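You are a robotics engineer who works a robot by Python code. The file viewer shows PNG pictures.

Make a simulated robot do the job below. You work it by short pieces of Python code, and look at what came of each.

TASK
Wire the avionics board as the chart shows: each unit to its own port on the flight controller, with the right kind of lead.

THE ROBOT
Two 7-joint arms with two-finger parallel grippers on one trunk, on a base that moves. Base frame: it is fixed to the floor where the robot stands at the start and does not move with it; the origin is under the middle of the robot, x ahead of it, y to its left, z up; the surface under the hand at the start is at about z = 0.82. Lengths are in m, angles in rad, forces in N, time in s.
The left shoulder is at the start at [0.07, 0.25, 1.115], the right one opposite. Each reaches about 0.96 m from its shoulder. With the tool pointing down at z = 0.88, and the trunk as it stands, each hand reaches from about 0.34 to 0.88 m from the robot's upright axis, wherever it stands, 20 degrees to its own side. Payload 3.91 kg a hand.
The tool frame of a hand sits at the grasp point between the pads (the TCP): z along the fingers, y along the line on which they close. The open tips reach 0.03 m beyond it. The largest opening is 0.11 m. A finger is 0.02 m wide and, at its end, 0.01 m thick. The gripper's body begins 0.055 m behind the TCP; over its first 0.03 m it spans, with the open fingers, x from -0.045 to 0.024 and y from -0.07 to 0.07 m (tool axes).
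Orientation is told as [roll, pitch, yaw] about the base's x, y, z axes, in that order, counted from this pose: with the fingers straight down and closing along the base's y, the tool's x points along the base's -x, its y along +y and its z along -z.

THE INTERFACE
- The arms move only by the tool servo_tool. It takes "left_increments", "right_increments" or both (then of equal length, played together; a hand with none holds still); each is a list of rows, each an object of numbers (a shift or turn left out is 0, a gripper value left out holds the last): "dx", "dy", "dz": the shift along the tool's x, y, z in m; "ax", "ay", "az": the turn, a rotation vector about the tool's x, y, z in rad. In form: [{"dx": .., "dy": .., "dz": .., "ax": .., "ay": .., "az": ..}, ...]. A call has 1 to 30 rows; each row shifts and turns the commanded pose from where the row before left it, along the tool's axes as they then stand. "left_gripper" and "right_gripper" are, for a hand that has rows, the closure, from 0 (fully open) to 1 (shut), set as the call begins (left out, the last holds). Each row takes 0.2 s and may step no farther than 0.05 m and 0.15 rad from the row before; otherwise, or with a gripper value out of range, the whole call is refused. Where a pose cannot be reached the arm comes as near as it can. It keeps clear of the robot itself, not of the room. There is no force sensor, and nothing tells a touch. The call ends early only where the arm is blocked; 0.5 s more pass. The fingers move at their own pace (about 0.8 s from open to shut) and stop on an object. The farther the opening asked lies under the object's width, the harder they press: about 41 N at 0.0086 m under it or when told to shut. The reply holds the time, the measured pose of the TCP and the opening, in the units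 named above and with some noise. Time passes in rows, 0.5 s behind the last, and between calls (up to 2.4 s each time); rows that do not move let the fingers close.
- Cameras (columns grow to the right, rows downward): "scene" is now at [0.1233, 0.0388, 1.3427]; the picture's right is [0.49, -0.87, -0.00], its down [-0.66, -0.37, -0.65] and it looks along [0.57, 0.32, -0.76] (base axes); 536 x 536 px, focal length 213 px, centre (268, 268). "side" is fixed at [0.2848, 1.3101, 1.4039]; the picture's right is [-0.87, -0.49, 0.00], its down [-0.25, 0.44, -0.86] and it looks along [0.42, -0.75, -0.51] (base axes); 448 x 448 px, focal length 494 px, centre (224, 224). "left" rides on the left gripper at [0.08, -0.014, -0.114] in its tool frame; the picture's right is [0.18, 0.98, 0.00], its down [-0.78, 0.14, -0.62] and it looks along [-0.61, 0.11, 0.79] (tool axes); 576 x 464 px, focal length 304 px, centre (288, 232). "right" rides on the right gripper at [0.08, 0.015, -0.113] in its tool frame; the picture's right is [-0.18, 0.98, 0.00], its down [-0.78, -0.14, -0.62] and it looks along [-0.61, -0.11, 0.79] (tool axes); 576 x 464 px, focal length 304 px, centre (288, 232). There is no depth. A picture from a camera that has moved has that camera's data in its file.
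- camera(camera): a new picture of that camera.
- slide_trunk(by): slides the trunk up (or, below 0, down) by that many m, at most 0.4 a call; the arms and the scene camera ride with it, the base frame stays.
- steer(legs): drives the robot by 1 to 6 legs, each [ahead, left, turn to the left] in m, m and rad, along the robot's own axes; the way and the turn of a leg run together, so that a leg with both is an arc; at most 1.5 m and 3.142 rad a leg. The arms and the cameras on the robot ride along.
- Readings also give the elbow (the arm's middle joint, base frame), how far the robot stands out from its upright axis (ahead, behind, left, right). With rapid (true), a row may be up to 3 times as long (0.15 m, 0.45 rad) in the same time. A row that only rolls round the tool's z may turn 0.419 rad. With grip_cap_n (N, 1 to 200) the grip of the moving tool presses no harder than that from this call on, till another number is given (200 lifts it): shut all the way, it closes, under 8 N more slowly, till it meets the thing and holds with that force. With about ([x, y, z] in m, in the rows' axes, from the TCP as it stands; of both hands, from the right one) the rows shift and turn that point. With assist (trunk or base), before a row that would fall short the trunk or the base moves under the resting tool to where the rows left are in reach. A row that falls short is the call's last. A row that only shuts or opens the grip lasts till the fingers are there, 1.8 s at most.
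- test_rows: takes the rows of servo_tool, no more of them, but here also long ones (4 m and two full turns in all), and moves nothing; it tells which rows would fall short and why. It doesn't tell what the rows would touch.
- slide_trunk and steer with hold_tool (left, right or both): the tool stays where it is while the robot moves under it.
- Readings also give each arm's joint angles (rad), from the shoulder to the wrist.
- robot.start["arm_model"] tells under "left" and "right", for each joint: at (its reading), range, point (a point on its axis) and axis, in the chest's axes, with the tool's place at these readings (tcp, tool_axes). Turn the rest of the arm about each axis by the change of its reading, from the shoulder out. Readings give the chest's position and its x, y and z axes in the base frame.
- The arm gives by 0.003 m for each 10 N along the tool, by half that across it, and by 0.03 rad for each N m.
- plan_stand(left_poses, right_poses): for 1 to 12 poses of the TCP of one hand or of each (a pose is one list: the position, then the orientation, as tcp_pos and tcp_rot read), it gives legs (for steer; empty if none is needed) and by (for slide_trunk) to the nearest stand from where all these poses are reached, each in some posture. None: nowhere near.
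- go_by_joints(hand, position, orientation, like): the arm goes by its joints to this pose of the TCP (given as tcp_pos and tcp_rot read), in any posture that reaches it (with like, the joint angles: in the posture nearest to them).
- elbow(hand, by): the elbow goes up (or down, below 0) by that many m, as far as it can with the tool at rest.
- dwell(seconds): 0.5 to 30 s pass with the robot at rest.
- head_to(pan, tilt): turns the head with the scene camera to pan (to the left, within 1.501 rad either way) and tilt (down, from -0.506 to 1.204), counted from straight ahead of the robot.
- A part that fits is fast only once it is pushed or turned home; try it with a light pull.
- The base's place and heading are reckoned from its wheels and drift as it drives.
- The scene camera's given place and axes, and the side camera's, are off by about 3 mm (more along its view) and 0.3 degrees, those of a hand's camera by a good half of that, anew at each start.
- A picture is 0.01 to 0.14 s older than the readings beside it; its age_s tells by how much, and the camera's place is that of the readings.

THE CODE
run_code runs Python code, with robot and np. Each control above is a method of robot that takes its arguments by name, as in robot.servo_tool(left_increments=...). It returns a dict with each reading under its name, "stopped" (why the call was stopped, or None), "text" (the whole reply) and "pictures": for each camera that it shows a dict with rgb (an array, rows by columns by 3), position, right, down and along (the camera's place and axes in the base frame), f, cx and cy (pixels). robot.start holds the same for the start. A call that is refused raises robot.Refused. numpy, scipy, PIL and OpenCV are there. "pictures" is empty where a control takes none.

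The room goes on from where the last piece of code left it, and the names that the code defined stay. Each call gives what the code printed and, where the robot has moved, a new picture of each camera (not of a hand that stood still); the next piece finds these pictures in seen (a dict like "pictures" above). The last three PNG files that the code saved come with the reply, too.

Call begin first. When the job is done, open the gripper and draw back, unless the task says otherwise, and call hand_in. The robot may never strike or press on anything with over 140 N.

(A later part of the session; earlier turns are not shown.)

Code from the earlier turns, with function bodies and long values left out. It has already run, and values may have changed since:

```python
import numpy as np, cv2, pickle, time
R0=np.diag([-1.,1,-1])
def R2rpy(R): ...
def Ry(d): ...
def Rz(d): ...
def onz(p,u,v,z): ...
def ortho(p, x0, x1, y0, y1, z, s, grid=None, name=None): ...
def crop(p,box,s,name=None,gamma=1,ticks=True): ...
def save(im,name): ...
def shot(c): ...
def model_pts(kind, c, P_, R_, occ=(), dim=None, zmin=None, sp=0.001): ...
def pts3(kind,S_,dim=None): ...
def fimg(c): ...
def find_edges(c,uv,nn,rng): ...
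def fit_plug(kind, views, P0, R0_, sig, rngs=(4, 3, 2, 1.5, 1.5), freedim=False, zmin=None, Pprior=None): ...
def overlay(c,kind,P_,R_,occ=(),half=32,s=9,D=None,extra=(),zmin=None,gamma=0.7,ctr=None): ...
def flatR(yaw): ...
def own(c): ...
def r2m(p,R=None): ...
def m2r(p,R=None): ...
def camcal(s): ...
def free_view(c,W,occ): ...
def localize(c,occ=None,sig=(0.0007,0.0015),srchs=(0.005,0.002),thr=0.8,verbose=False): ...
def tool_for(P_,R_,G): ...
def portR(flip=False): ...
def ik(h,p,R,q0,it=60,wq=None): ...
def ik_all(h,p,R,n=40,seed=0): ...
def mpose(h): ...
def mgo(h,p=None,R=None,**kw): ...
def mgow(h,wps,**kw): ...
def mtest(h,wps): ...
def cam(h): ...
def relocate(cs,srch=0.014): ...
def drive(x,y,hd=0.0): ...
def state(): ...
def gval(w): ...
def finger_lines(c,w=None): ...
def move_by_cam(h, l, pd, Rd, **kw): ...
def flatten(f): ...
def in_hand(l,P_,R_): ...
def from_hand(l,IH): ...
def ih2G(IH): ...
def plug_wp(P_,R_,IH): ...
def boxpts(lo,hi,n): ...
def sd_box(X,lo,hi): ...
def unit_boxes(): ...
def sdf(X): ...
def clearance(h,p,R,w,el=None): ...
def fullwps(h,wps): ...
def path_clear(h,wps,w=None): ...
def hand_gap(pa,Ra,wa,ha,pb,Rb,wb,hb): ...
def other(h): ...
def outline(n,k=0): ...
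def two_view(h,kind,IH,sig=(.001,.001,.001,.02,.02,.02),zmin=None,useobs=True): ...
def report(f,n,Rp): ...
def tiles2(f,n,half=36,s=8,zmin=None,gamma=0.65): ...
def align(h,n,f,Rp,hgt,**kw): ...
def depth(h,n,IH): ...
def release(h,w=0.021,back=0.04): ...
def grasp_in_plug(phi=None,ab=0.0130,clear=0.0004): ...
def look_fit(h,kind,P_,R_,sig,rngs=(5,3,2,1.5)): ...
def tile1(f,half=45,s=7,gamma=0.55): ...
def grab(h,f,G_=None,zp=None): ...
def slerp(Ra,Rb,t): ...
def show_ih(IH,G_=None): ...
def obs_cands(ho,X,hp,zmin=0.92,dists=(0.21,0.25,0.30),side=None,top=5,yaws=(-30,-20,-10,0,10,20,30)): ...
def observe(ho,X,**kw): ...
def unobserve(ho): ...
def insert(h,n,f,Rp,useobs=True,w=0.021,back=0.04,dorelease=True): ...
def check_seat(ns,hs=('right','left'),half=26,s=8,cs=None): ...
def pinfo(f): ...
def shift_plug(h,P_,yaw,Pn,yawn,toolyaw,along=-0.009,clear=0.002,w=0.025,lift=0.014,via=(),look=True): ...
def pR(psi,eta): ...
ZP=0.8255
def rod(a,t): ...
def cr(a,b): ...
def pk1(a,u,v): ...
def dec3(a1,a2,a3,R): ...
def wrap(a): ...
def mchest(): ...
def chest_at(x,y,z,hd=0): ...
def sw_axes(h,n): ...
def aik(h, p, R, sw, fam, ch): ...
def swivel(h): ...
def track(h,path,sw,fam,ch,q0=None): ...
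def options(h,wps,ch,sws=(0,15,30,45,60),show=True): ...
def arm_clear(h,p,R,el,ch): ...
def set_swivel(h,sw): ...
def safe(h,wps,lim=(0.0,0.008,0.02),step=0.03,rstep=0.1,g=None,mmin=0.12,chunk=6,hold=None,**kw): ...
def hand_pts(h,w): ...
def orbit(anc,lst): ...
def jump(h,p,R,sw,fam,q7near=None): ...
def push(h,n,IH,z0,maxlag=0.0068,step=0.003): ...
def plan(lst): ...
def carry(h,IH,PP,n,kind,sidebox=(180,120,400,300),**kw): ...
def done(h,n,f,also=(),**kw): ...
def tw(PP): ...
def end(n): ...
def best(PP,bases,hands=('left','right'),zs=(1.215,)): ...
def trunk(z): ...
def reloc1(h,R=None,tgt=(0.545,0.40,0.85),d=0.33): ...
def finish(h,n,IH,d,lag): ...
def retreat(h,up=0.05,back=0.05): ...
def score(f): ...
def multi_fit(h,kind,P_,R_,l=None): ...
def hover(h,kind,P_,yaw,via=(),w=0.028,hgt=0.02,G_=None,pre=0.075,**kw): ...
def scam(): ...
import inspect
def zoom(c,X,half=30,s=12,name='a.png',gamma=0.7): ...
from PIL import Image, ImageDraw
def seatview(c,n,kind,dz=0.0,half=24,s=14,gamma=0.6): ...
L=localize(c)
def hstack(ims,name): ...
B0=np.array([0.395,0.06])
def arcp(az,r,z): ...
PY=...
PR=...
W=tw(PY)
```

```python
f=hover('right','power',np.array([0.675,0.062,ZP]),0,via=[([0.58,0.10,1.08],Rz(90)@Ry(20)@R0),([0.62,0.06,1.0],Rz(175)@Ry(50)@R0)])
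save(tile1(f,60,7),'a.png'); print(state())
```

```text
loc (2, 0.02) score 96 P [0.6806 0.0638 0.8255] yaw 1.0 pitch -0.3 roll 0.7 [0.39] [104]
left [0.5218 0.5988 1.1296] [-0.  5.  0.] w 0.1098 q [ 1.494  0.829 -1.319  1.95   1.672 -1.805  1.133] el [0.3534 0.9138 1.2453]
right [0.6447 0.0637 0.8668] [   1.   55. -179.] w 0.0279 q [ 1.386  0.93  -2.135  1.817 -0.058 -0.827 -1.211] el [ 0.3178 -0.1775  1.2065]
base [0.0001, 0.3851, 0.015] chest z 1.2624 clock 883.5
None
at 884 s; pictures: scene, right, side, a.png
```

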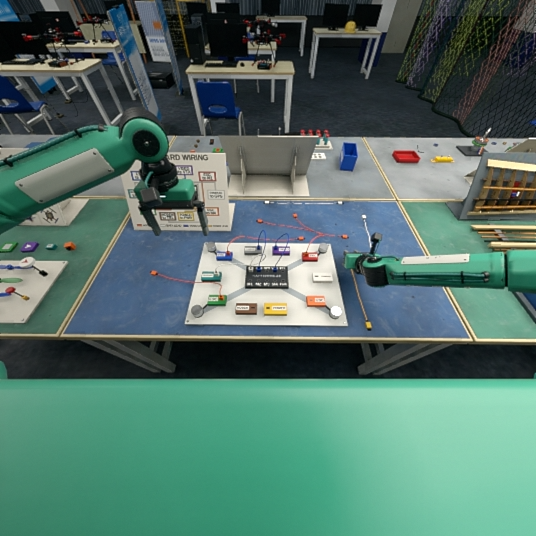

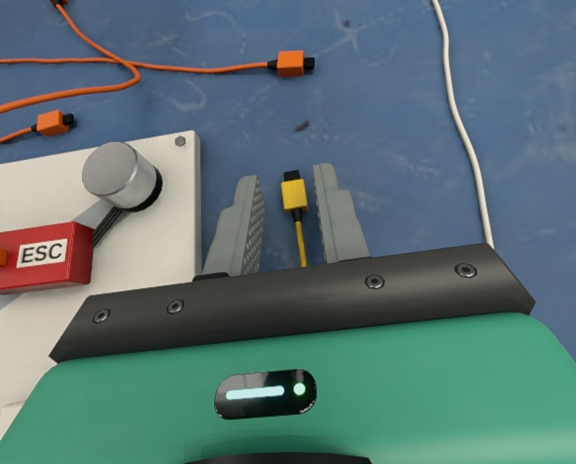

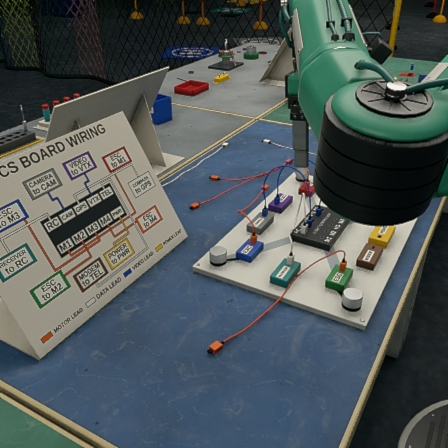

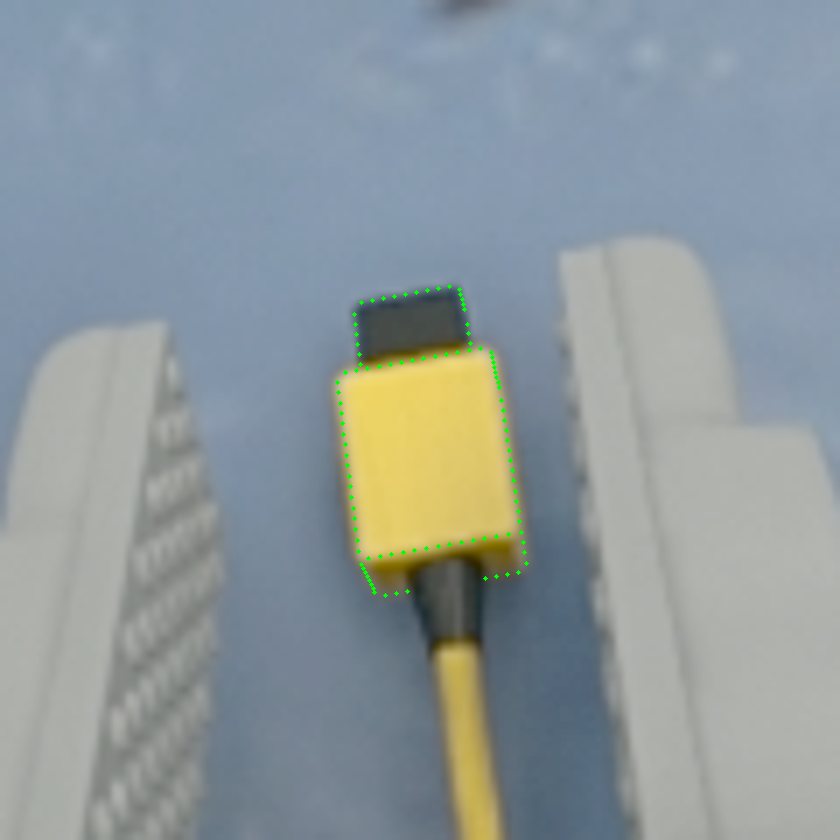

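```python
f,IH=grab('right',f)
wp=[plug_wp(p,R,IH) for p,R in PY[1:]]
print([np.round(w[0],3) for w in wp])
safe('right',wp[:3],step=0.02)
s=shot('scene'); crop(s,(300,220,460,360),6,'a.png')
s=shot('side'); crop(s,(300,130,448,230),6,'b.png')
```

```text
loc (0, 0, array([0., 0., 0.])) P [0.6812 0.0629 0.8255] yaw 1.0 pitch -0.2 roll -0.1 [0.45] [104]
 at grasp off mm [ 0.41 -0.68 -0.51]
 width 0.0129
 loc (0, 0, array([0., 0., 0.])) P [0.6809 0.0619 0.8255] yaw 1.0 pitch -0.4 roll -0.1 [0.29] [54]
  plug off nominal grip (u,w,a) mm [ 0.65  0.07 -0.69] turn deg [-0.04 -0.31 -0.08]
[array([0.638, 0.06 , 0.9  ]), array([0.61 , 0.002, 0.97 ]), array([ 0.556, -0.101,  0.97 ]), array([ 0.478, -0.168,  0.95 ]), array([ 0.447, -0.198,  0.9  ]), array([ 0.44 , -0.238,  0.846])]
at 892 s; pictures: scene, right, side, a.png, b.png
```

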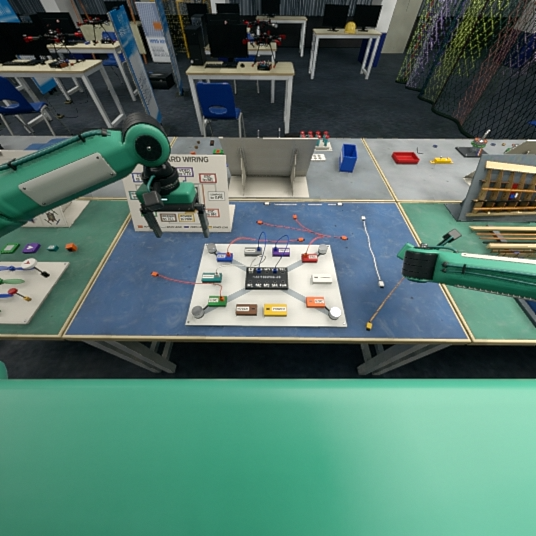

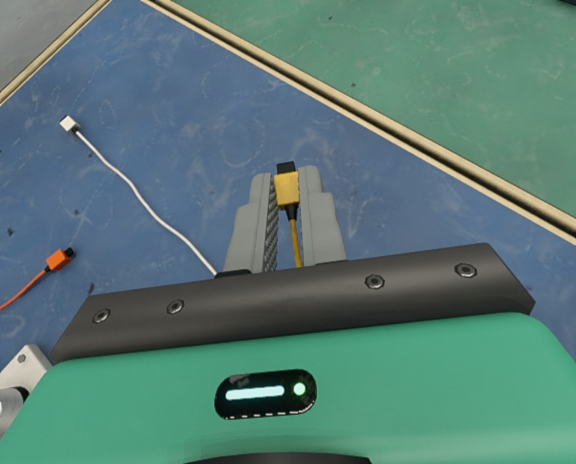

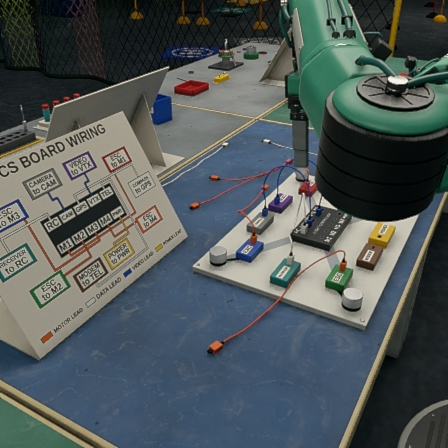

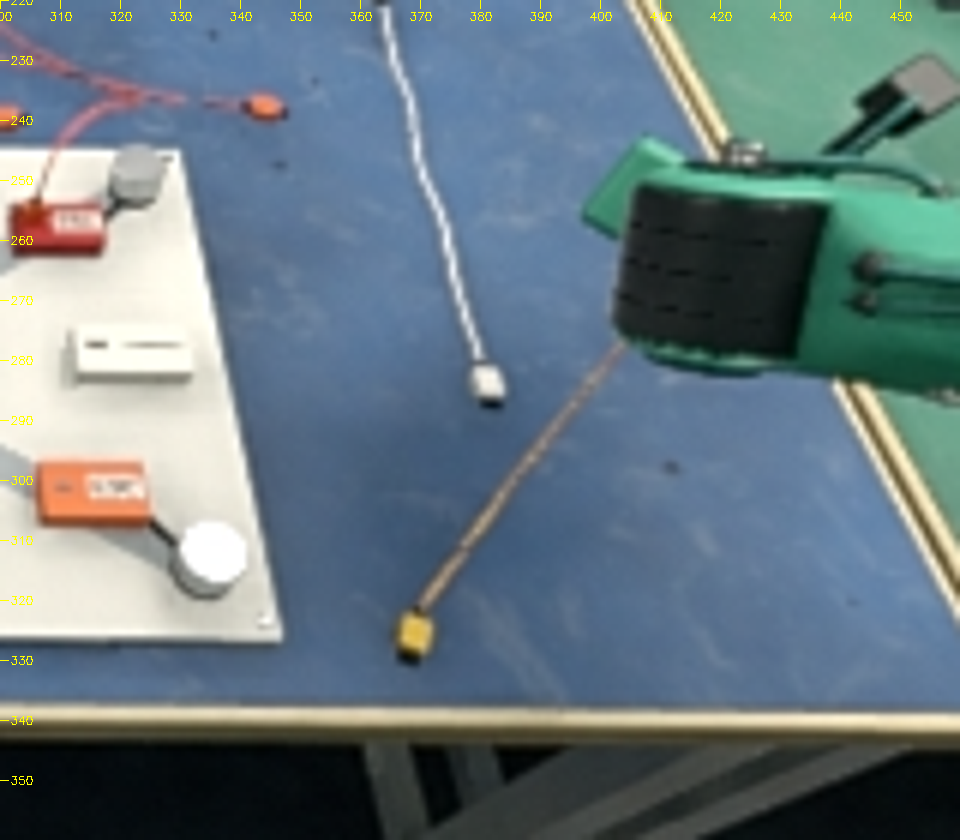

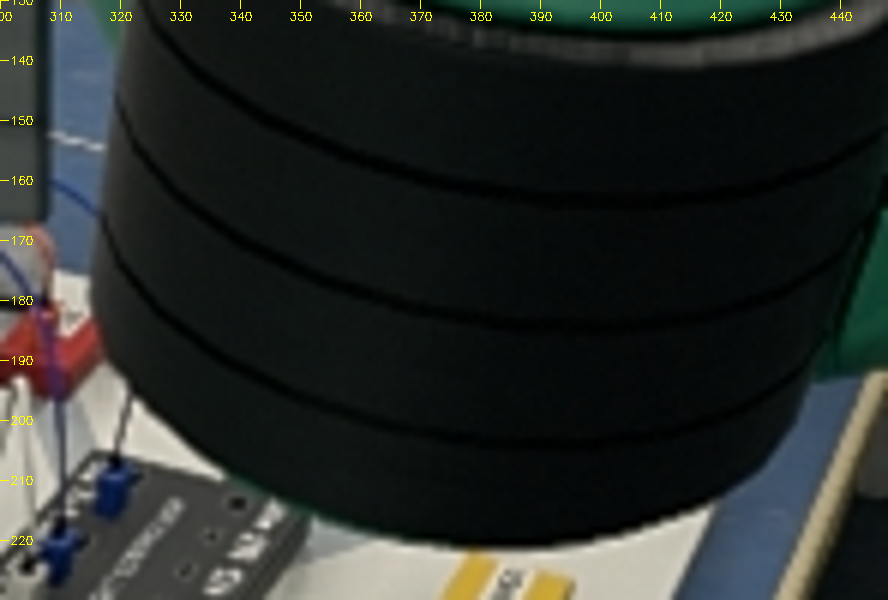

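```python
sc=scam()
print([np.round(onz(sc,np.array(uv),0.8207),3) for uv in [(406,220),(458,317)]] if True else '')
safe('right',wp[3:5],step=0.02)
sc=scam(); ortho(sc,0.32,0.75,-0.4,0.2,0.825,1500,0.05,'a.png')
```

```text
Traceback (most recent call last):
  File "code101", line 2, in <module>
    print([np.round(onz(sc,np.array(uv),0.8207),3) for uv in [(406,220),(458,317)]] if True else '')
                    ~~~^^^^^^^^^^^^^^^^^^^^^^^^
TypeError: onz() missing 1 required positional argument: 'z'
at 892 s; pictures: none, as the robot has not moved
```

```python
sc=scam()
print([np.round(onz(sc,u,v,0.8207),3) for u,v in [(406,220),(458,317)]])
safe('right',wp[3:5],step=0.02)
sc=scam(); ortho(sc,0.32,0.75,-0.4,0.2,0.825,1500,0.05,'a.png')
```

```text
[array([ 0.88 , -0.25 ,  0.821]), array([ 0.41 , -0.248,  0.821])]
at 895 s; pictures: scene, right, side, a.png
```

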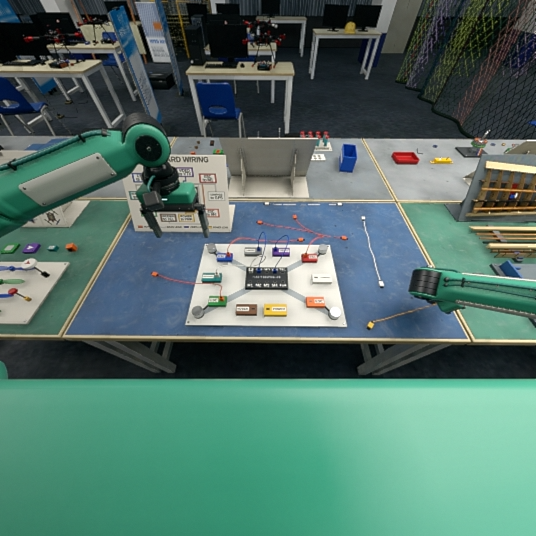

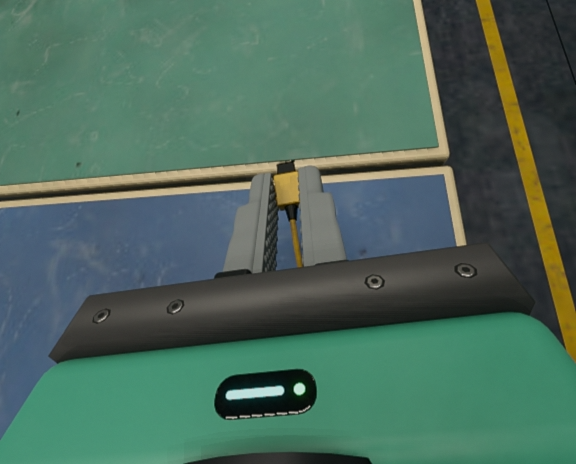

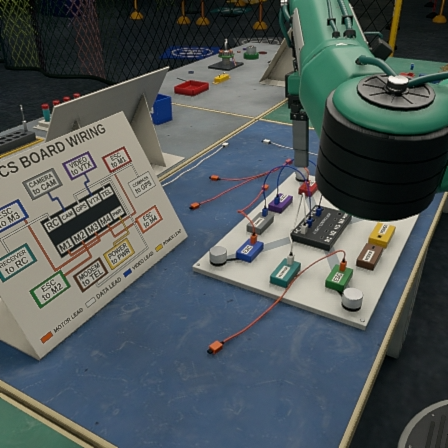

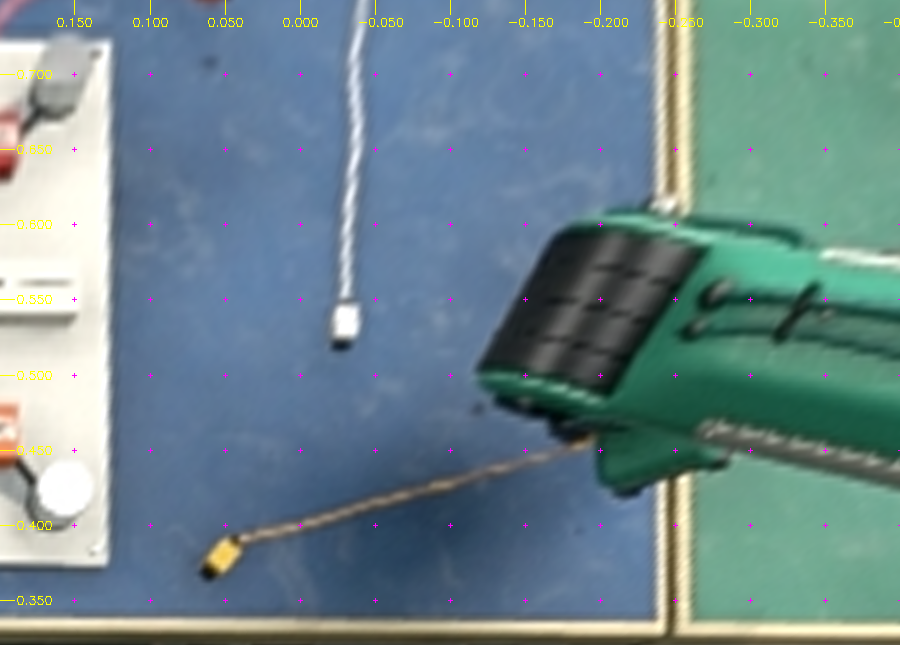

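```python
P2=plan([([0.49,-0.222,0.86],-72,0),([0.49,-0.222,ZP+0.0012],-72,0)])
safe('right',[plug_wp(p,R,IH) for p,R in P2],step=0.015)
mgo('right',g=gval(0.03))
p,R=mpose('right')
safe('right',[(p-0.03*R[:,2]+[0,0,0.02],R),(p-0.03*R[:,2]+[0,0,0.08],R)])
c=cam('right'); save(c['rgb'],'b.png')
safe('right',[([0.58,-0.05,1.05],Rz(110)@Ry(35)@R0)],g=0)
sc=scam(); ortho(sc,0.32,0.75,-0.4,0.2,0.825,1500,0.05,'a.png'); print(state())
```

```text
left [0.5187 0.5973 1.1303] [-0.  5.  0.] w 0.1098 q [ 1.477  0.833 -1.33   1.953  1.655 -1.787  1.129] el [0.352  0.9161 1.2523]
right [ 0.5796 -0.0487  1.0481] [ -0.  35. 110.] w 0.1104 q [ 1.312  1.068 -1.429  1.915  0.873 -1.812 -1.129] el [ 0.2765 -0.2064  1.2225]
base [0.0001, 0.3851, 0.015] chest z 1.2743 clock 902.6
None
at 903 s; pictures: scene, right, side, b.png, a.png
```

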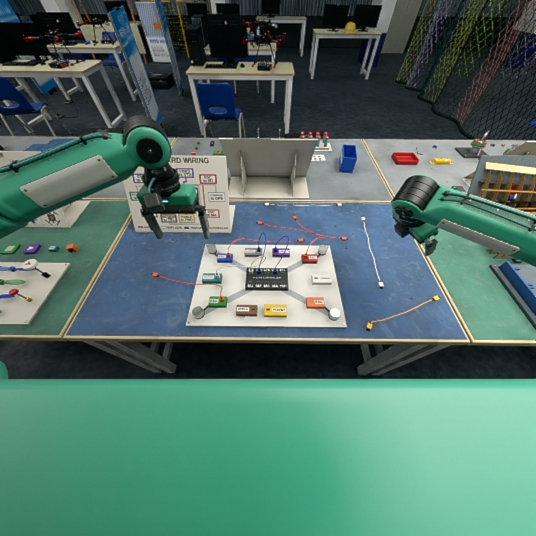

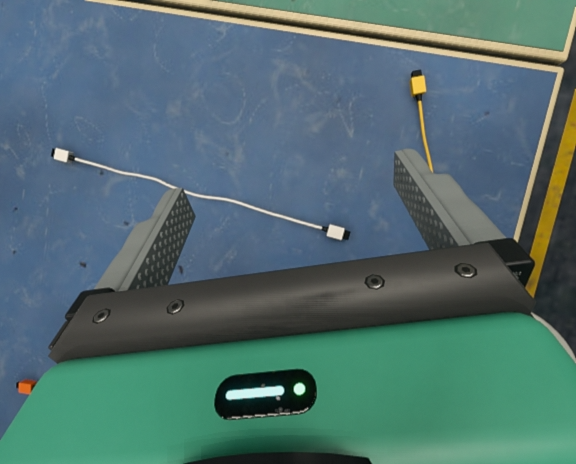

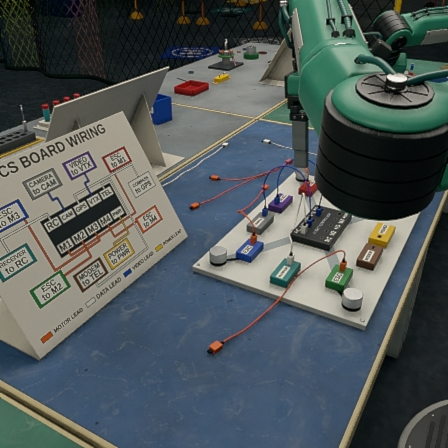

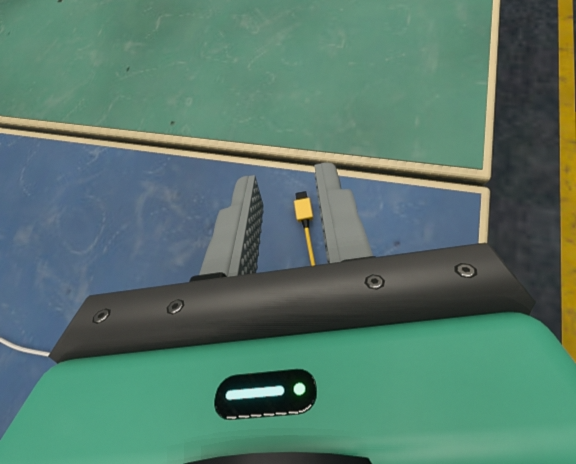

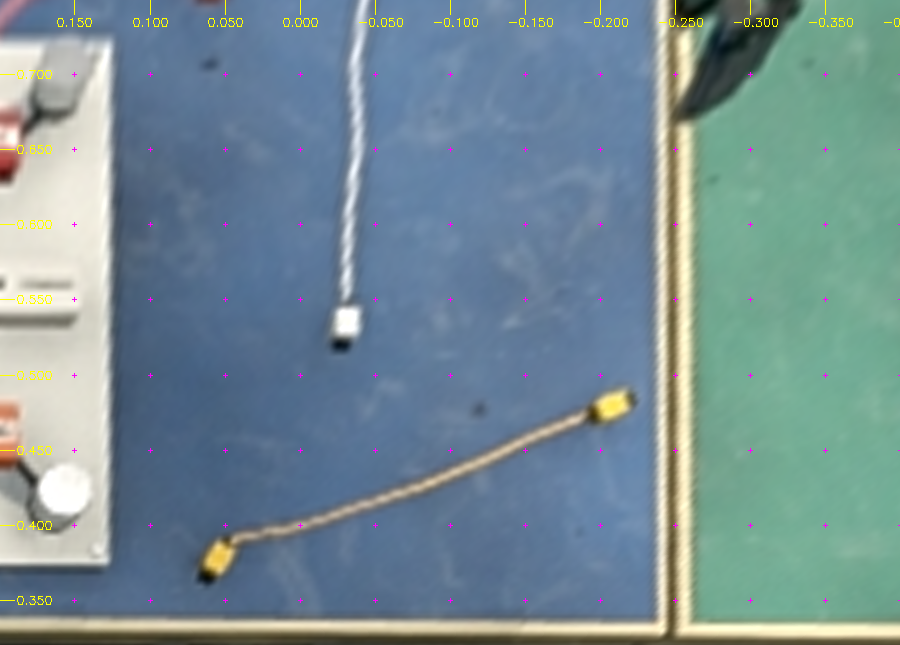

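```python
PR=plan([([0.905,-0.06,ZP],0,0),([0.895,-0.055,0.88],0,10),([0.79,0.09,0.96],-60,50),([0.66,0.19,0.97],-130,80),([0.565,0.215,0.93],-180,90)])+end('COMPASS')
best(PR,[(0.08,0.22),(0.08,0.15),(0.12,0.2),(0.05,0.15)],hands=('right',),zs=(1.27,))
safe('right',[([0.56,0.18,1.12],Rz(20)@Ry(5)@R0)])
drive(0.08,0.2)
safe('left',[([0.58,0.48,1.13],Ry(5)@R0)])
safe('right',[([0.60,0.12,1.12],Ry(5)@R0)])
relocate([cam('left'),cam('right')])
options('right',tw(PR),mchest())
```

```text
(0.08, 0.22) 1.27 right  | m 0.38 j4 fam -1 sw 0 q6 0.61 ez 1.10 n3
(0.08, 0.15) 1.27 right  | m 0.43 j2 fam -1 sw 15 q6 0.68 ez 1.15 n3
(0.12, 0.2) 1.27 right  | m 0.33 j4 fam -1 sw 15 q6 0.70 ez 1.16 n3
(0.05, 0.15) 1.27 right  | m 0.46 j2 fam -1 sw 15 q6 0.61 ez 1.15 n4
None [0.0768, 0.2008, 0.009]
(21, 0.04, array([-0.33,  2.04,  0.39,  1.15,  0.08, -1.65]), ['CAMERA', 'COMPASS', 'FC', 'RECEIVER', 'blue', 'red'])
(11, 0.06, array([-0.46,  2.07,  0.39, -0.39,  2.18, -2.12]), ['COMPASS', 'FC', 'VIDEO', 'red'])
WOFF {'d': array([ 0.0021, -0.005 ,  0.0001]), 'yaw': np.float64(-0.6983457560624832)}
   right margin 0.40 j4 fam -1 sw 15 |q6|min 0.62 elbow z 1.147 [ 1.26  0.6  -1.88  1.27  0.19 -0.62 -1.47] [ 1.46  0.17 -2.12  2.04  0.63 -1.43  2.16]
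   right margin 0.38 j6 fam -1 sw 0 |q6|min 0.65 elbow z 1.099 [ 1.08  0.62 -1.56  1.27  0.2  -0.65 -1.74] [ 1.27  0.26 -1.93  2.04  0.52 -1.55  1.97]
   right margin 0.27 j3 fam -1 sw 30 |q6|min 0.59 elbow z 1.192 [ 1.41  0.53 -2.18  1.27  0.17 -0.59 -1.2 ] [ 1.64  0.04 -2.29  2.04  0.72 -1.28  2.35]
at 915 s; pictures: scene, right, left, side
```

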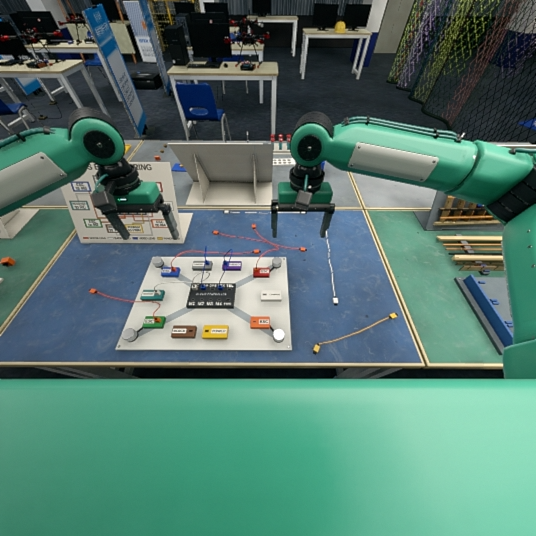

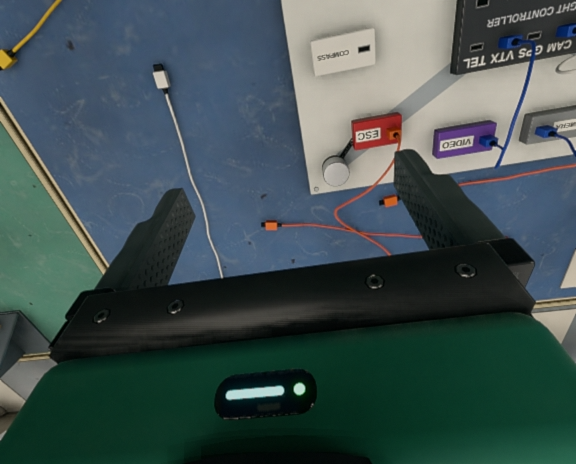

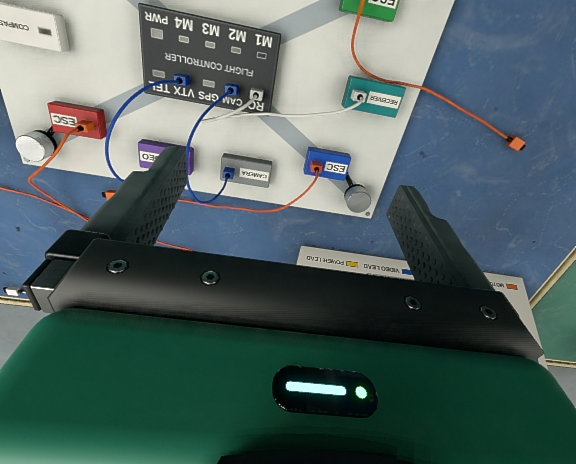

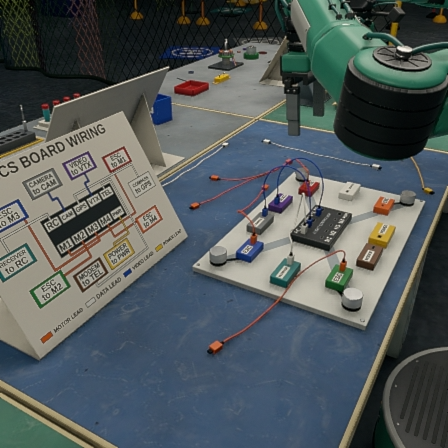

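```python
PR=plan([([0.905,-0.06,ZP],0,0),([0.895,-0.055,0.88],0,10),([0.79,0.09,0.96],50,50),([0.66,0.19,0.97],120,80),([0.565,0.215,0.93],180,90)])+end('COMPASS')
best(PR,[(0.08,0.2),(0.08,0.0),(0.12,0.1),(0.12,0.0),(0.08,-0.1),(0.12,-0.1),(0.15,0.15)],hands=('left','right'),zs=(1.27,))
```

```text
(0.08, 0.0) 1.27 left  | m 0.14 j4 fam -1 sw 0 q6 0.87 ez 1.11 n3
(0.12, 0.1) 1.27 left  | m 0.12 j4 fam -1 sw 0 q6 0.92 ez 1.11 n0
(0.08, -0.1) 1.27 left  | m 0.15 j4 fam -1 sw 0 q6 0.86 ez 1.10 n2
(0.12, -0.1) 1.27 left  | m 0.06 j4 fam -1 sw 0 q6 0.96 ez 1.10 n0
at 915 s; pictures: none, as the robot has not moved
```

```python
PT=plan([([0.532,-0.034,ZP],180,0),([0.52,-0.034,0.88],180,5),([0.40,0.0,0.92],170,15),([0.38,0.06,0.94],160,25),([0.50,0.20,0.96],160,60),([0.576,0.328,0.92],180,90)])+end('TEL')
best(PT,[(0.0,0.0),(0.0,0.1),(0.0,-0.1),(-0.05,0.0),(-0.05,0.1),(0.05,0.0),(0.0,0.2),(0.0,0.4),(0.0,0.5)],hands=('left','right'),zs=(1.27,))
```

```text
(0.0, 0.1) 1.27 right  | m 0.07 j2 fam 1 sw 15 q6 1.13 ez 1.13 n0 | m 0.07 j2 fam -1 sw 15 q6 1.14 ez 1.13 n0
(0.0, -0.1) 1.27 left  | m 0.12 j6 fam 1 sw 15 q6 0.71 ez 1.13 n0 | m 0.12 j6 fam -1 sw 15 q6 0.71 ez 1.13 n0
(0.05, 0.0) 1.27 left  | m 0.16 j5 fam 1 sw 0 q6 1.02 ez 1.11 n1 | m 0.24 j6 fam -1 sw 15 q6 0.93 ez 1.13 n2
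(0.0, 0.2) 1.27 right  | m 0.17 j6 fam 1 sw 30 q6 0.97 ez 1.17 n1 | m 0.17 j6 fam -1 sw 30 q6 0.97 ez 1.17 n1
at 915 s; pictures: none, as the robot has not moved
```

```python
PT=plan([([0.532,-0.034,ZP],180,0),([0.52,-0.034,0.88],180,10),([0.40,0.0,0.92],180,25),([0.38,0.06,0.94],180,35),([0.50,0.20,0.96],180,65),([0.576,0.328,0.92],180,90)])+end('TEL')
best(PT,[(x,y) for x in (0.03,0.06,0.09) for y in (-0.05,0.0,0.05,0.1)],hands=('left',),zs=(1.215,1.27,))
best(PT,[(x,y) for x in (0.0,0.04) for y in (0.2,0.25,0.3,0.35)],hands=('right',),zs=(1.215,1.27,))
```

```text
(0.03, -0.05) 1.215 left  | m 0.20 j6 fam 1 sw 15 q6 0.85 ez 1.11 n1 | m 0.20 j6 fam -1 sw 15 q6 0.85 ez 1.11 n1
(0.03, -0.05) 1.27 left  | m 0.20 j6 fam 1 sw 15 q6 0.81 ez 1.13 n1 | m 0.20 j6 fam -1 sw 15 q6 0.81 ez 1.13 n1
(0.03, 0.0) 1.215 left  | m 0.18 j6 fam 1 sw 15 q6 0.94 ez 1.11 n1 | m 0.18 j6 fam -1 sw 15 q6 0.94 ez 1.11 n1
(0.03, 0.0) 1.27 left  | m 0.16 j5 fam 1 sw 15 q6 0.91 ez 1.13 n1 | m 0.17 j6 fam -1 sw 15 q6 0.91 ez 1.13 n1
(0.03, 0.05) 1.215 left  | m 0.14 j6 fam 1 sw 15 q6 1.04 ez 1.10 n1 | m 0.14 j6 fam -1 sw 15 q6 1.04 ez 1.10 n1
(0.06, -0.05) 1.215 left  | m 0.16 j4 fam 1 sw 0 q6 1.01 ez 1.08 n2 | m 0.16 j4 fam -1 sw 0 q6 1.01 ez 1.08 n2
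(0.06, -0.05) 1.27 left  | m 0.19 j6 fam 1 sw 0 q6 0.94 ez 1.11 n2 | m 0.19 j6 fam -1 sw 0 q6 0.94 ez 1.11 n2
(0.06, 0.0) 1.215 left  | m 0.15 j4 fam 1 sw 0 q6 1.10 ez 1.08 n2 | m 0.15 j4 fam -1 sw 0 q6 1.10 ez 1.08 n2
(0.06, 0.0) 1.27 left  | m 0.14 j5 fam 1 sw 0 q6 1.03 ez 1.11 n1 | m 0.19 j6 fam -1 sw 0 q6 1.03 ez 1.11 n2
(0.06, 0.05) 1.215 left  | m 0.15 j4 fam 1 sw 0 q6 1.19 ez 1.08 n2 | m 0.15 j4 fam -1 sw 0 q6 1.19 ez 1.08 n2
(0.06, 0.05) 1.27 left  | m 0.09 j5 fam 1 sw 0 q6 1.12 ez 1.11 n0 | m 0.19 j2 fam -1 sw 15 q6 1.04 ez 1.13 n2
(0.06, 0.1) 1.215 left  | m 0.13 j2 fam 1 sw 0 q6 1.28 ez 1.08 n1 | m 0.13 j2 fam -1 sw 0 q6 1.28 ez 1.08 n1
(0.09, -0.05) 1.215 left  | m 0.07 j4 fam 1 sw 0 q6 1.02 ez 1.08 n0 | m 0.07 j4 fam -1 sw 0 q6 1.02 ez 1.08 n0
(0.09, -0.05) 1.27 left  | m 0.11 j4 fam 1 sw 0 q6 0.95 ez 1.10 n0 | m 0.11 j4 fam -1 sw 0 q6 0.95 ez 1.10 n0
(0.09, 0.0) 1.215 left  | m 0.07 j4 fam 1 sw 0 q6 1.11 ez 1.08 n0 | m 0.07 j4 fam -1 sw 0 q6 1.11 ez 1.08 n0
(0.09, 0.0) 1.27 left  | m 0.09 j5 fam 1 sw 0 q6 1.05 ez 1.11 n0 | m 0.11 j4 fam -1 sw 0 q6 1.05 ez 1.11 n0
(0.09, 0.05) 1.215 left  | m 0.07 j4 fam 1 sw 0 q6 1.22 ez 1.08 n0 | m 0.07 j4 fam -1 sw 0 q6 1.22 ez 1.08 n0
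(0.09, 0.05) 1.27 left  | m 0.12 j4 fam -1 sw 0 q6 1.15 ez 1.11 n0
(0.09, 0.1) 1.215 left  | m 0.08 j4 fam 1 sw 0 q6 1.31 ez 1.08 n0 | m 0.08 j4 fam -1 sw 0 q6 1.31 ez 1.08 n0
(0.09, 0.1) 1.27 left  | m 0.13 j2 fam -1 sw 0 q6 1.25 ez 1.11 n1
(0.0, 0.2) 1.215 right  | m 0.16 j6 fam 1 sw 30 q6 1.08 ez 1.15 n1 | m 0.16 j6 fam -1 sw 30 q6 1.08 ez 1.15 n1
(0.0, 0.2) 1.27 right  | m 0.17 j6 fam 1 sw 30 q6 1.02 ez 1.17 n1 | m 0.17 j6 fam -1 sw 30 q6 1.02 ez 1.17 n1
(0.0, 0.25) 1.215 right  | m 0.13 j6 fam 1 sw 30 q6 1.07 ez 1.15 n1 | m 0.13 j6 fam -1 sw 30 q6 1.07 ez 1.15 n1
(0.0, 0.25) 1.27 right  | m 0.15 j6 fam 1 sw 30 q6 1.01 ez 1.17 n1 | m 0.15 j6 fam -1 sw 30 q6 1.01 ez 1.17 n1
(0.0, 0.3) 1.215 right  | m 0.10 j6 fam 1 sw 30 q6 1.06 ez 1.15 n0 | m 0.10 j6 fam -1 sw 30 q6 1.06 ez 1.15 n0
(0.0, 0.3) 1.27 right  | m 0.12 j7 fam 1 sw 30 q6 1.01 ez 1.16 n0 | m 0.12 j6 fam -1 sw 30 q6 1.01 ez 1.16 n0
(0.0, 0.35) 1.215 right  | m 0.06 j6 fam 1 sw 30 q6 1.04 ez 1.15 n0 | m 0.06 j6 fam -1 sw 30 q6 1.04 ez 1.15 n0
(0.0, 0.35) 1.27 right  | m 0.09 j6 fam -1 sw 30 q6 1.00 ez 1.16 n0
(0.04, 0.2) 1.215 right  | m 0.24 j2 fam 1 sw 30 q6 1.05 ez 1.17 n2 | m 0.24 j2 fam -1 sw 30 q6 1.05 ez 1.17 n2
(0.04, 0.2) 1.27 right  | m 0.21 j2 fam 1 sw 30 q6 0.99 ez 1.18 n2 | m 0.21 j2 fam -1 sw 30 q6 0.99 ez 1.18 n2
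(0.04, 0.25) 1.215 right  | m 0.19 j3 fam 1 sw 30 q6 1.05 ez 1.17 n1 | m 0.19 j3 fam -1 sw 30 q6 1.05 ez 1.17 n1
(0.04, 0.25) 1.27 right  | m 0.20 j3 fam 1 sw 30 q6 1.00 ez 1.18 n2 | m 0.20 j3 fam -1 sw 30 q6 1.00 ez 1.18 n2
(0.04, 0.3) 1.215 right  | m 0.11 j3 fam 1 sw 30 q6 1.05 ez 1.17 n0 | m 0.11 j3 fam -1 sw 30 q6 1.05 ez 1.17 n0
(0.04, 0.3) 1.27 right  | m 0.14 j3 fam 1 sw 30 q6 1.00 ez 1.18 n1 | m 0.14 j3 fam -1 sw 30 q6 1.00 ez 1.18 n1
(0.04, 0.35) 1.215 right  | m 0.09 j3 fam 1 sw 30 q6 1.04 ez 1.16 n0 | m 0.09 j3 fam -1 sw 30 q6 1.04 ez 1.16 n0
(0.04, 0.35) 1.27 right  | m 0.06 j3 fam 1 sw 30 q6 1.00 ez 1.18 n0 | m 0.06 j3 fam -1 sw 30 q6 1.00 ez 1.18 n0
at 915 s; pictures: none, as the robot has not moved
```

```python
drive(0.04,0.2)
safe('right',[([0.58,0.12,1.12],Ry(5)@R0)])
relocate([cam('left'),cam('right')])
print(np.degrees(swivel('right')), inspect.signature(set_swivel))
options('right',tw(PT),mchest())
```

```text
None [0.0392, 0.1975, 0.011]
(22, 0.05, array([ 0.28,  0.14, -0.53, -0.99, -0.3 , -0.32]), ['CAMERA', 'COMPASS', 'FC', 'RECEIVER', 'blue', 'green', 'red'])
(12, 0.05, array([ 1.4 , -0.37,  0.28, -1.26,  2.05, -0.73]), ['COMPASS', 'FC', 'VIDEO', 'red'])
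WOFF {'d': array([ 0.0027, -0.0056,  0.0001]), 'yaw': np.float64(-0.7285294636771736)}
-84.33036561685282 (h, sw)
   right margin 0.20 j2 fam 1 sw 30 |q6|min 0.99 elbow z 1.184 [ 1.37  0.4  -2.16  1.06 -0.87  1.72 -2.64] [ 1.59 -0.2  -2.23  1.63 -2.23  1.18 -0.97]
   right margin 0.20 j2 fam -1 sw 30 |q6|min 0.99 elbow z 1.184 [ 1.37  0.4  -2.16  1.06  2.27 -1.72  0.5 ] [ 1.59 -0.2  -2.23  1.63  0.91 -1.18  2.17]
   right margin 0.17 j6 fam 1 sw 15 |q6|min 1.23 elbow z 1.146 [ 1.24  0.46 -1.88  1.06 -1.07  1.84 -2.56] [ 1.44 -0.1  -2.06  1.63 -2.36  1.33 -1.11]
at 918 s; pictures: scene, right, left, side
```

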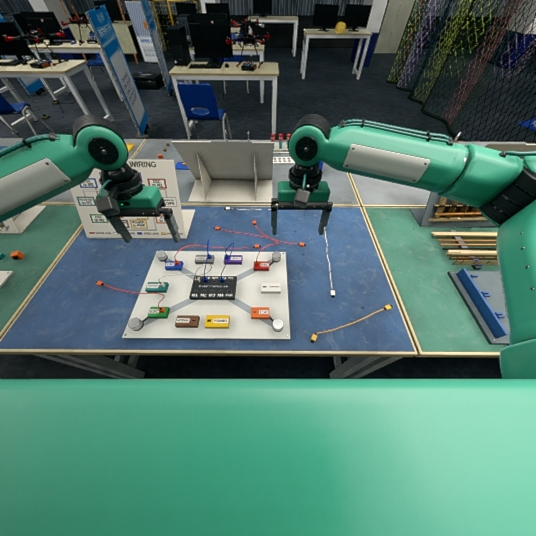

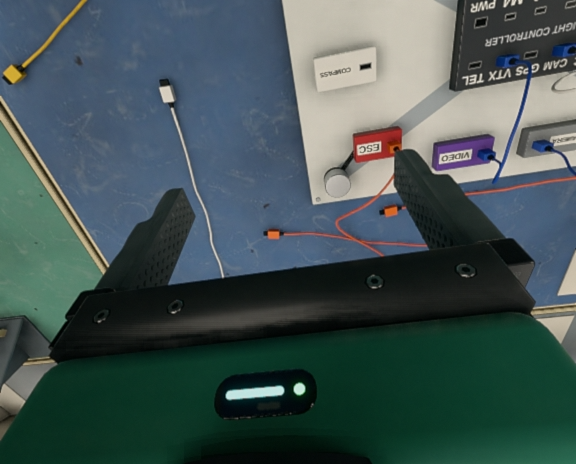

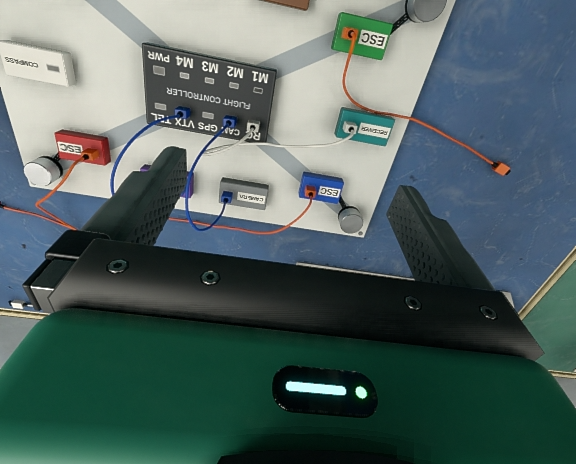

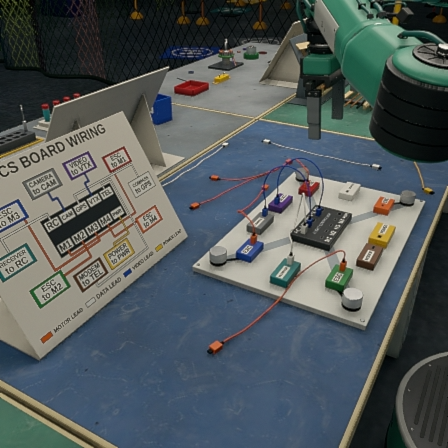

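```python
set_swivel('right',25)
print(swivel('right'))
f=hover('right','data',np.array([0.535,-0.031,ZP]),183,via=[([0.58,0.0,1.03],Ry(35)@R0)])
save(tile1(f,60,7),'a.png'); print(state(), swivel('right'))
```

```text
25.77126540831647
 loc (0, 0) score 102 P [ 0.5352 -0.0328  0.8257] yaw 176.2 pitch -0.3 roll 1.5 [0.27] [103]
left [0.5428 0.4828 1.1298] [-0.  5. -0.] w 0.1098 q [ 1.503  1.012 -1.328  2.012  1.689 -1.794  1.014] el [0.3392 0.7773 1.2542]
right [ 0.5678 -0.0293  0.8648] [ 0. 55.  3.] w 0.0284 q [ 1.421  0.414 -2.164  1.127  2.262 -1.742  0.506] el [ 0.4795 -0.1995  1.1983]
base [0.0394, 0.1975, 0.011] chest z 1.266 clock 925.7
None 29.58134685820374
at 926 s; pictures: scene, right, side, a.png
```

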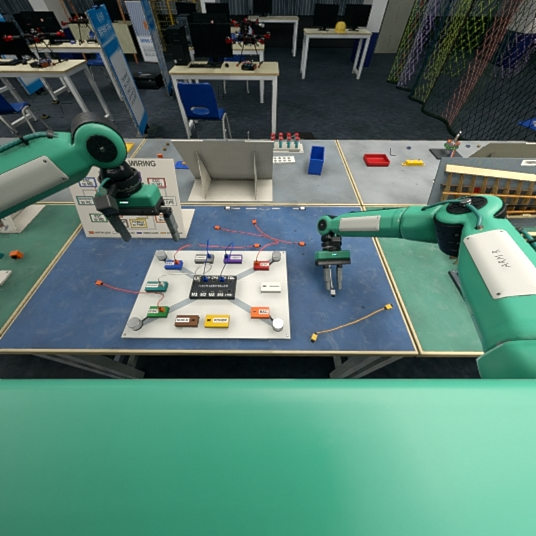

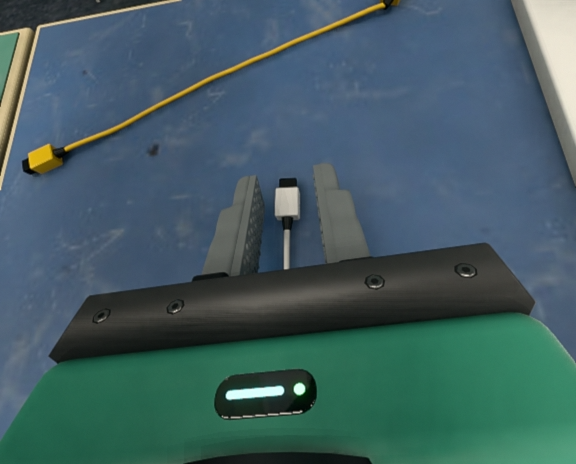

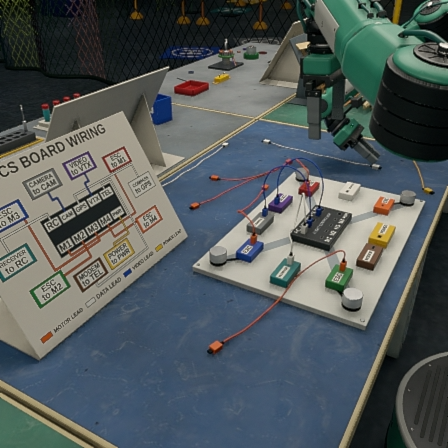

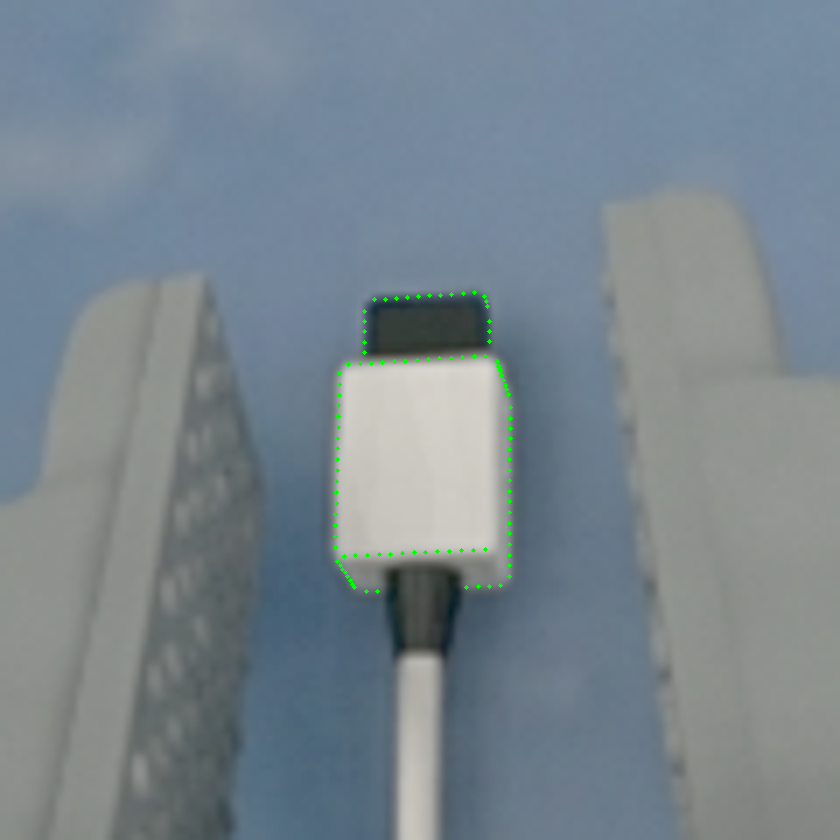

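```python
safe('left',[([0.52,0.60,1.14],Ry(5)@R0)])
f,IH=grab('right',f)
f=carry('right',IH,PT[1:-1],'TEL','data')
```

```text
loc (0, 0, array([0., 0., 0.])) P [ 0.5347 -0.0331  0.8255] yaw 175.4 pitch -0.3 roll 0.1 [0.28] [100]
 at grasp off mm [ 1.03 -0.06  0.33]
 width 0.0128
 loc (0, 0, array([0., 0., 0.])) P [ 0.5358 -0.0324  0.8255] yaw 175.8 pitch -0.4 roll 0.1 [0.35] [54]
  plug off nominal grip (u,w,a) mm [-1.17 -0.1   1.33] turn deg [ 0.25 -0.54 -0.22]
left [0.5188 0.6005 1.1384] [-0.  5. -0.] w 0.1098 q [ 1.484  1.276 -1.292  2.002  1.689 -1.82   0.742] el [0.2466 0.825  1.2614]
right [0.5549 0.3275 0.9059] [  0. -34.  -1.] w 0.0128 q [ 1.604 -0.154 -2.152  1.681  0.92  -1.239  2.135] el [0.5053 0.0216 1.2689]
base [0.0394, 0.1975, 0.011] chest z 1.267 clock 945.6
 loc [(11, 0.04, array([ 0.73,  0.34, -0.17,  0.54,  0.67, -0.67]))] rms [0.55] n [50]
 front-port mm [ 0.74 -0.52 20.05] tip [ 0.62 -0.57 12.55] tilt deg [-0.32  0.9  -0.29]
  plug off nominal grip (u,w,a) mm [-1.13 -0.42  1.83] turn deg [ 0.34  0.4  -0.19]
at 946 s; pictures: scene, right, left, side, a.png, b.png
```

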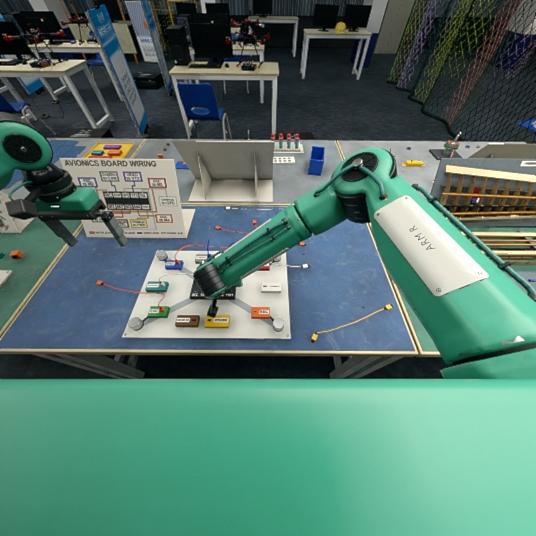

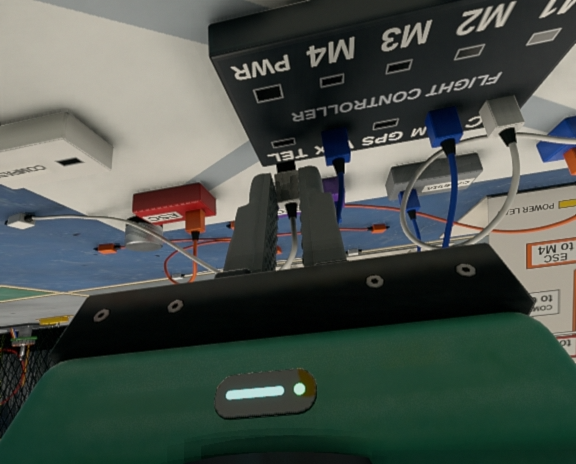

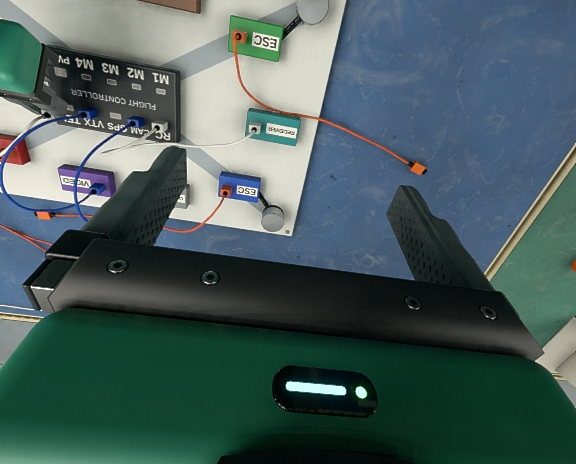

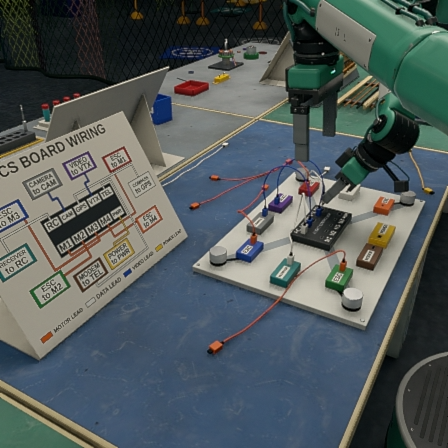

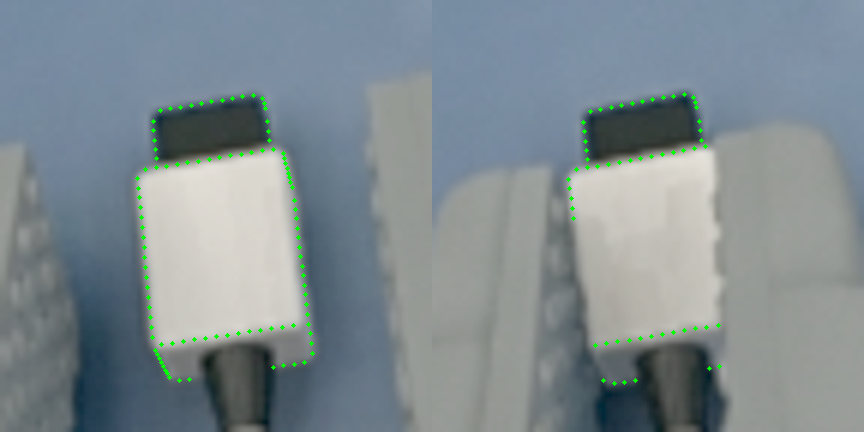

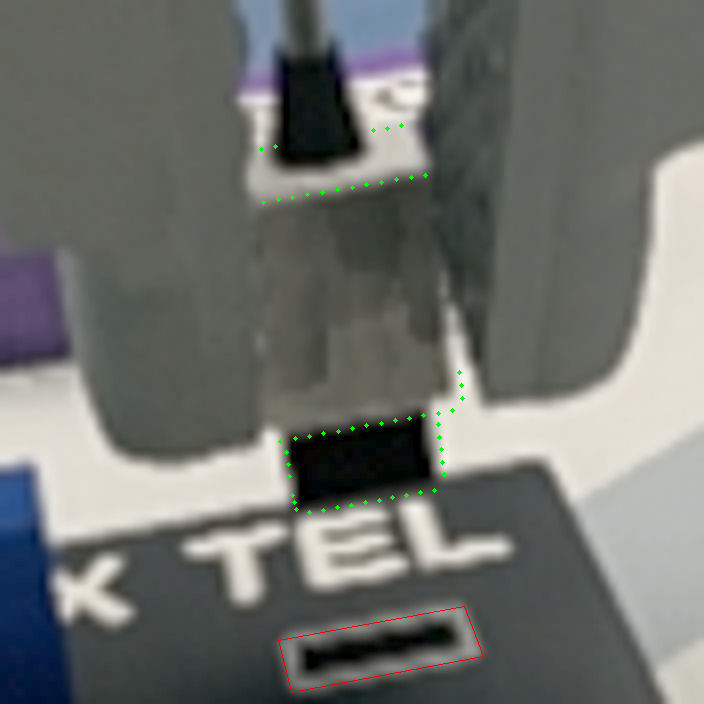

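```python
ok,f2=done('right','TEL',f,also=['VTX','CAM','RC'],w=0.0185)
print(ok); print(state())
```

```text
loc [(12, 0.04, array([-0.45,  0.45,  0.16,  0.8 ,  0.62,  0.19]))] rms [0.46] n [56]
 front-port mm [-0.04  0.1   9.16] tip [-0.02  0.11  1.66] tilt deg [ 0.09 -0.19 -0.14]
  plug off nominal grip (u,w,a) mm [-1.16  0.04  1.36] turn deg [ 0.25  0.34 -0.15]
    (6.2, [-0.12, 0.1, 6.61], 12)
    (3.2, [-0.22, 0.14, 5.07], 12)
    (0.2, [-0.23, 0.37, 3.71], 12)
    (-2.8, [-0.14, 0.42, -0.18], 12)
    (-4.3, [-0.18, 0.41, -0.24], 12)
    (-5.8, [-0.16, 0.44, -0.28], 11)
    (-7.3, [-0.2, 0.43, -0.33], 12)
 loc [(12, 0.05, array([ 0.2 ,  0.27,  0.18,  0.2 ,  0.89, -0.18]))] rms [0.56] n [22]
 front-port mm [-0.2   0.44 -0.12] tip [-0.03  0.45 -7.61] tilt deg [ 0.08 -1.29 -0.32]
  plug off nominal grip (u,w,a) mm [-1.16  0.05  1.15] turn deg [ 0.23  0.34 -0.13]
 unloaded [-0.16  0.42 -0.34]
True
[(14, 0.04)]
TEL [-0.01  0.04 -0.9 ] [0.58] [50]
VTX [ 0.    0.13 -0.45] [0.48] [48]
CAM [ 0.13 -0.23 -0.68] [0.58] [52]
RC [-0.   -0.   -0.93] [0.59] [70]
True
left [0.5193 0.5999 1.1407] [-0.  5. -0.] w 0.1098 q [ 1.511  1.278 -1.325  2.002  1.693 -1.812  0.74 ] el [0.2452 0.8254 1.2622]
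right [0.5289 0.3293 0.9148] [  0. -36.  -1.] w 0.0187 q [ 1.566 -0.138 -2.1    1.752  0.86  -1.346  2.162] el [0.5053 0.0196 1.2546]
base [0.0394, 0.1975, 0.011] chest z 1.2672 clock 960.3
None
at 960 s; pictures: scene, right, side, a.png, b.png
```

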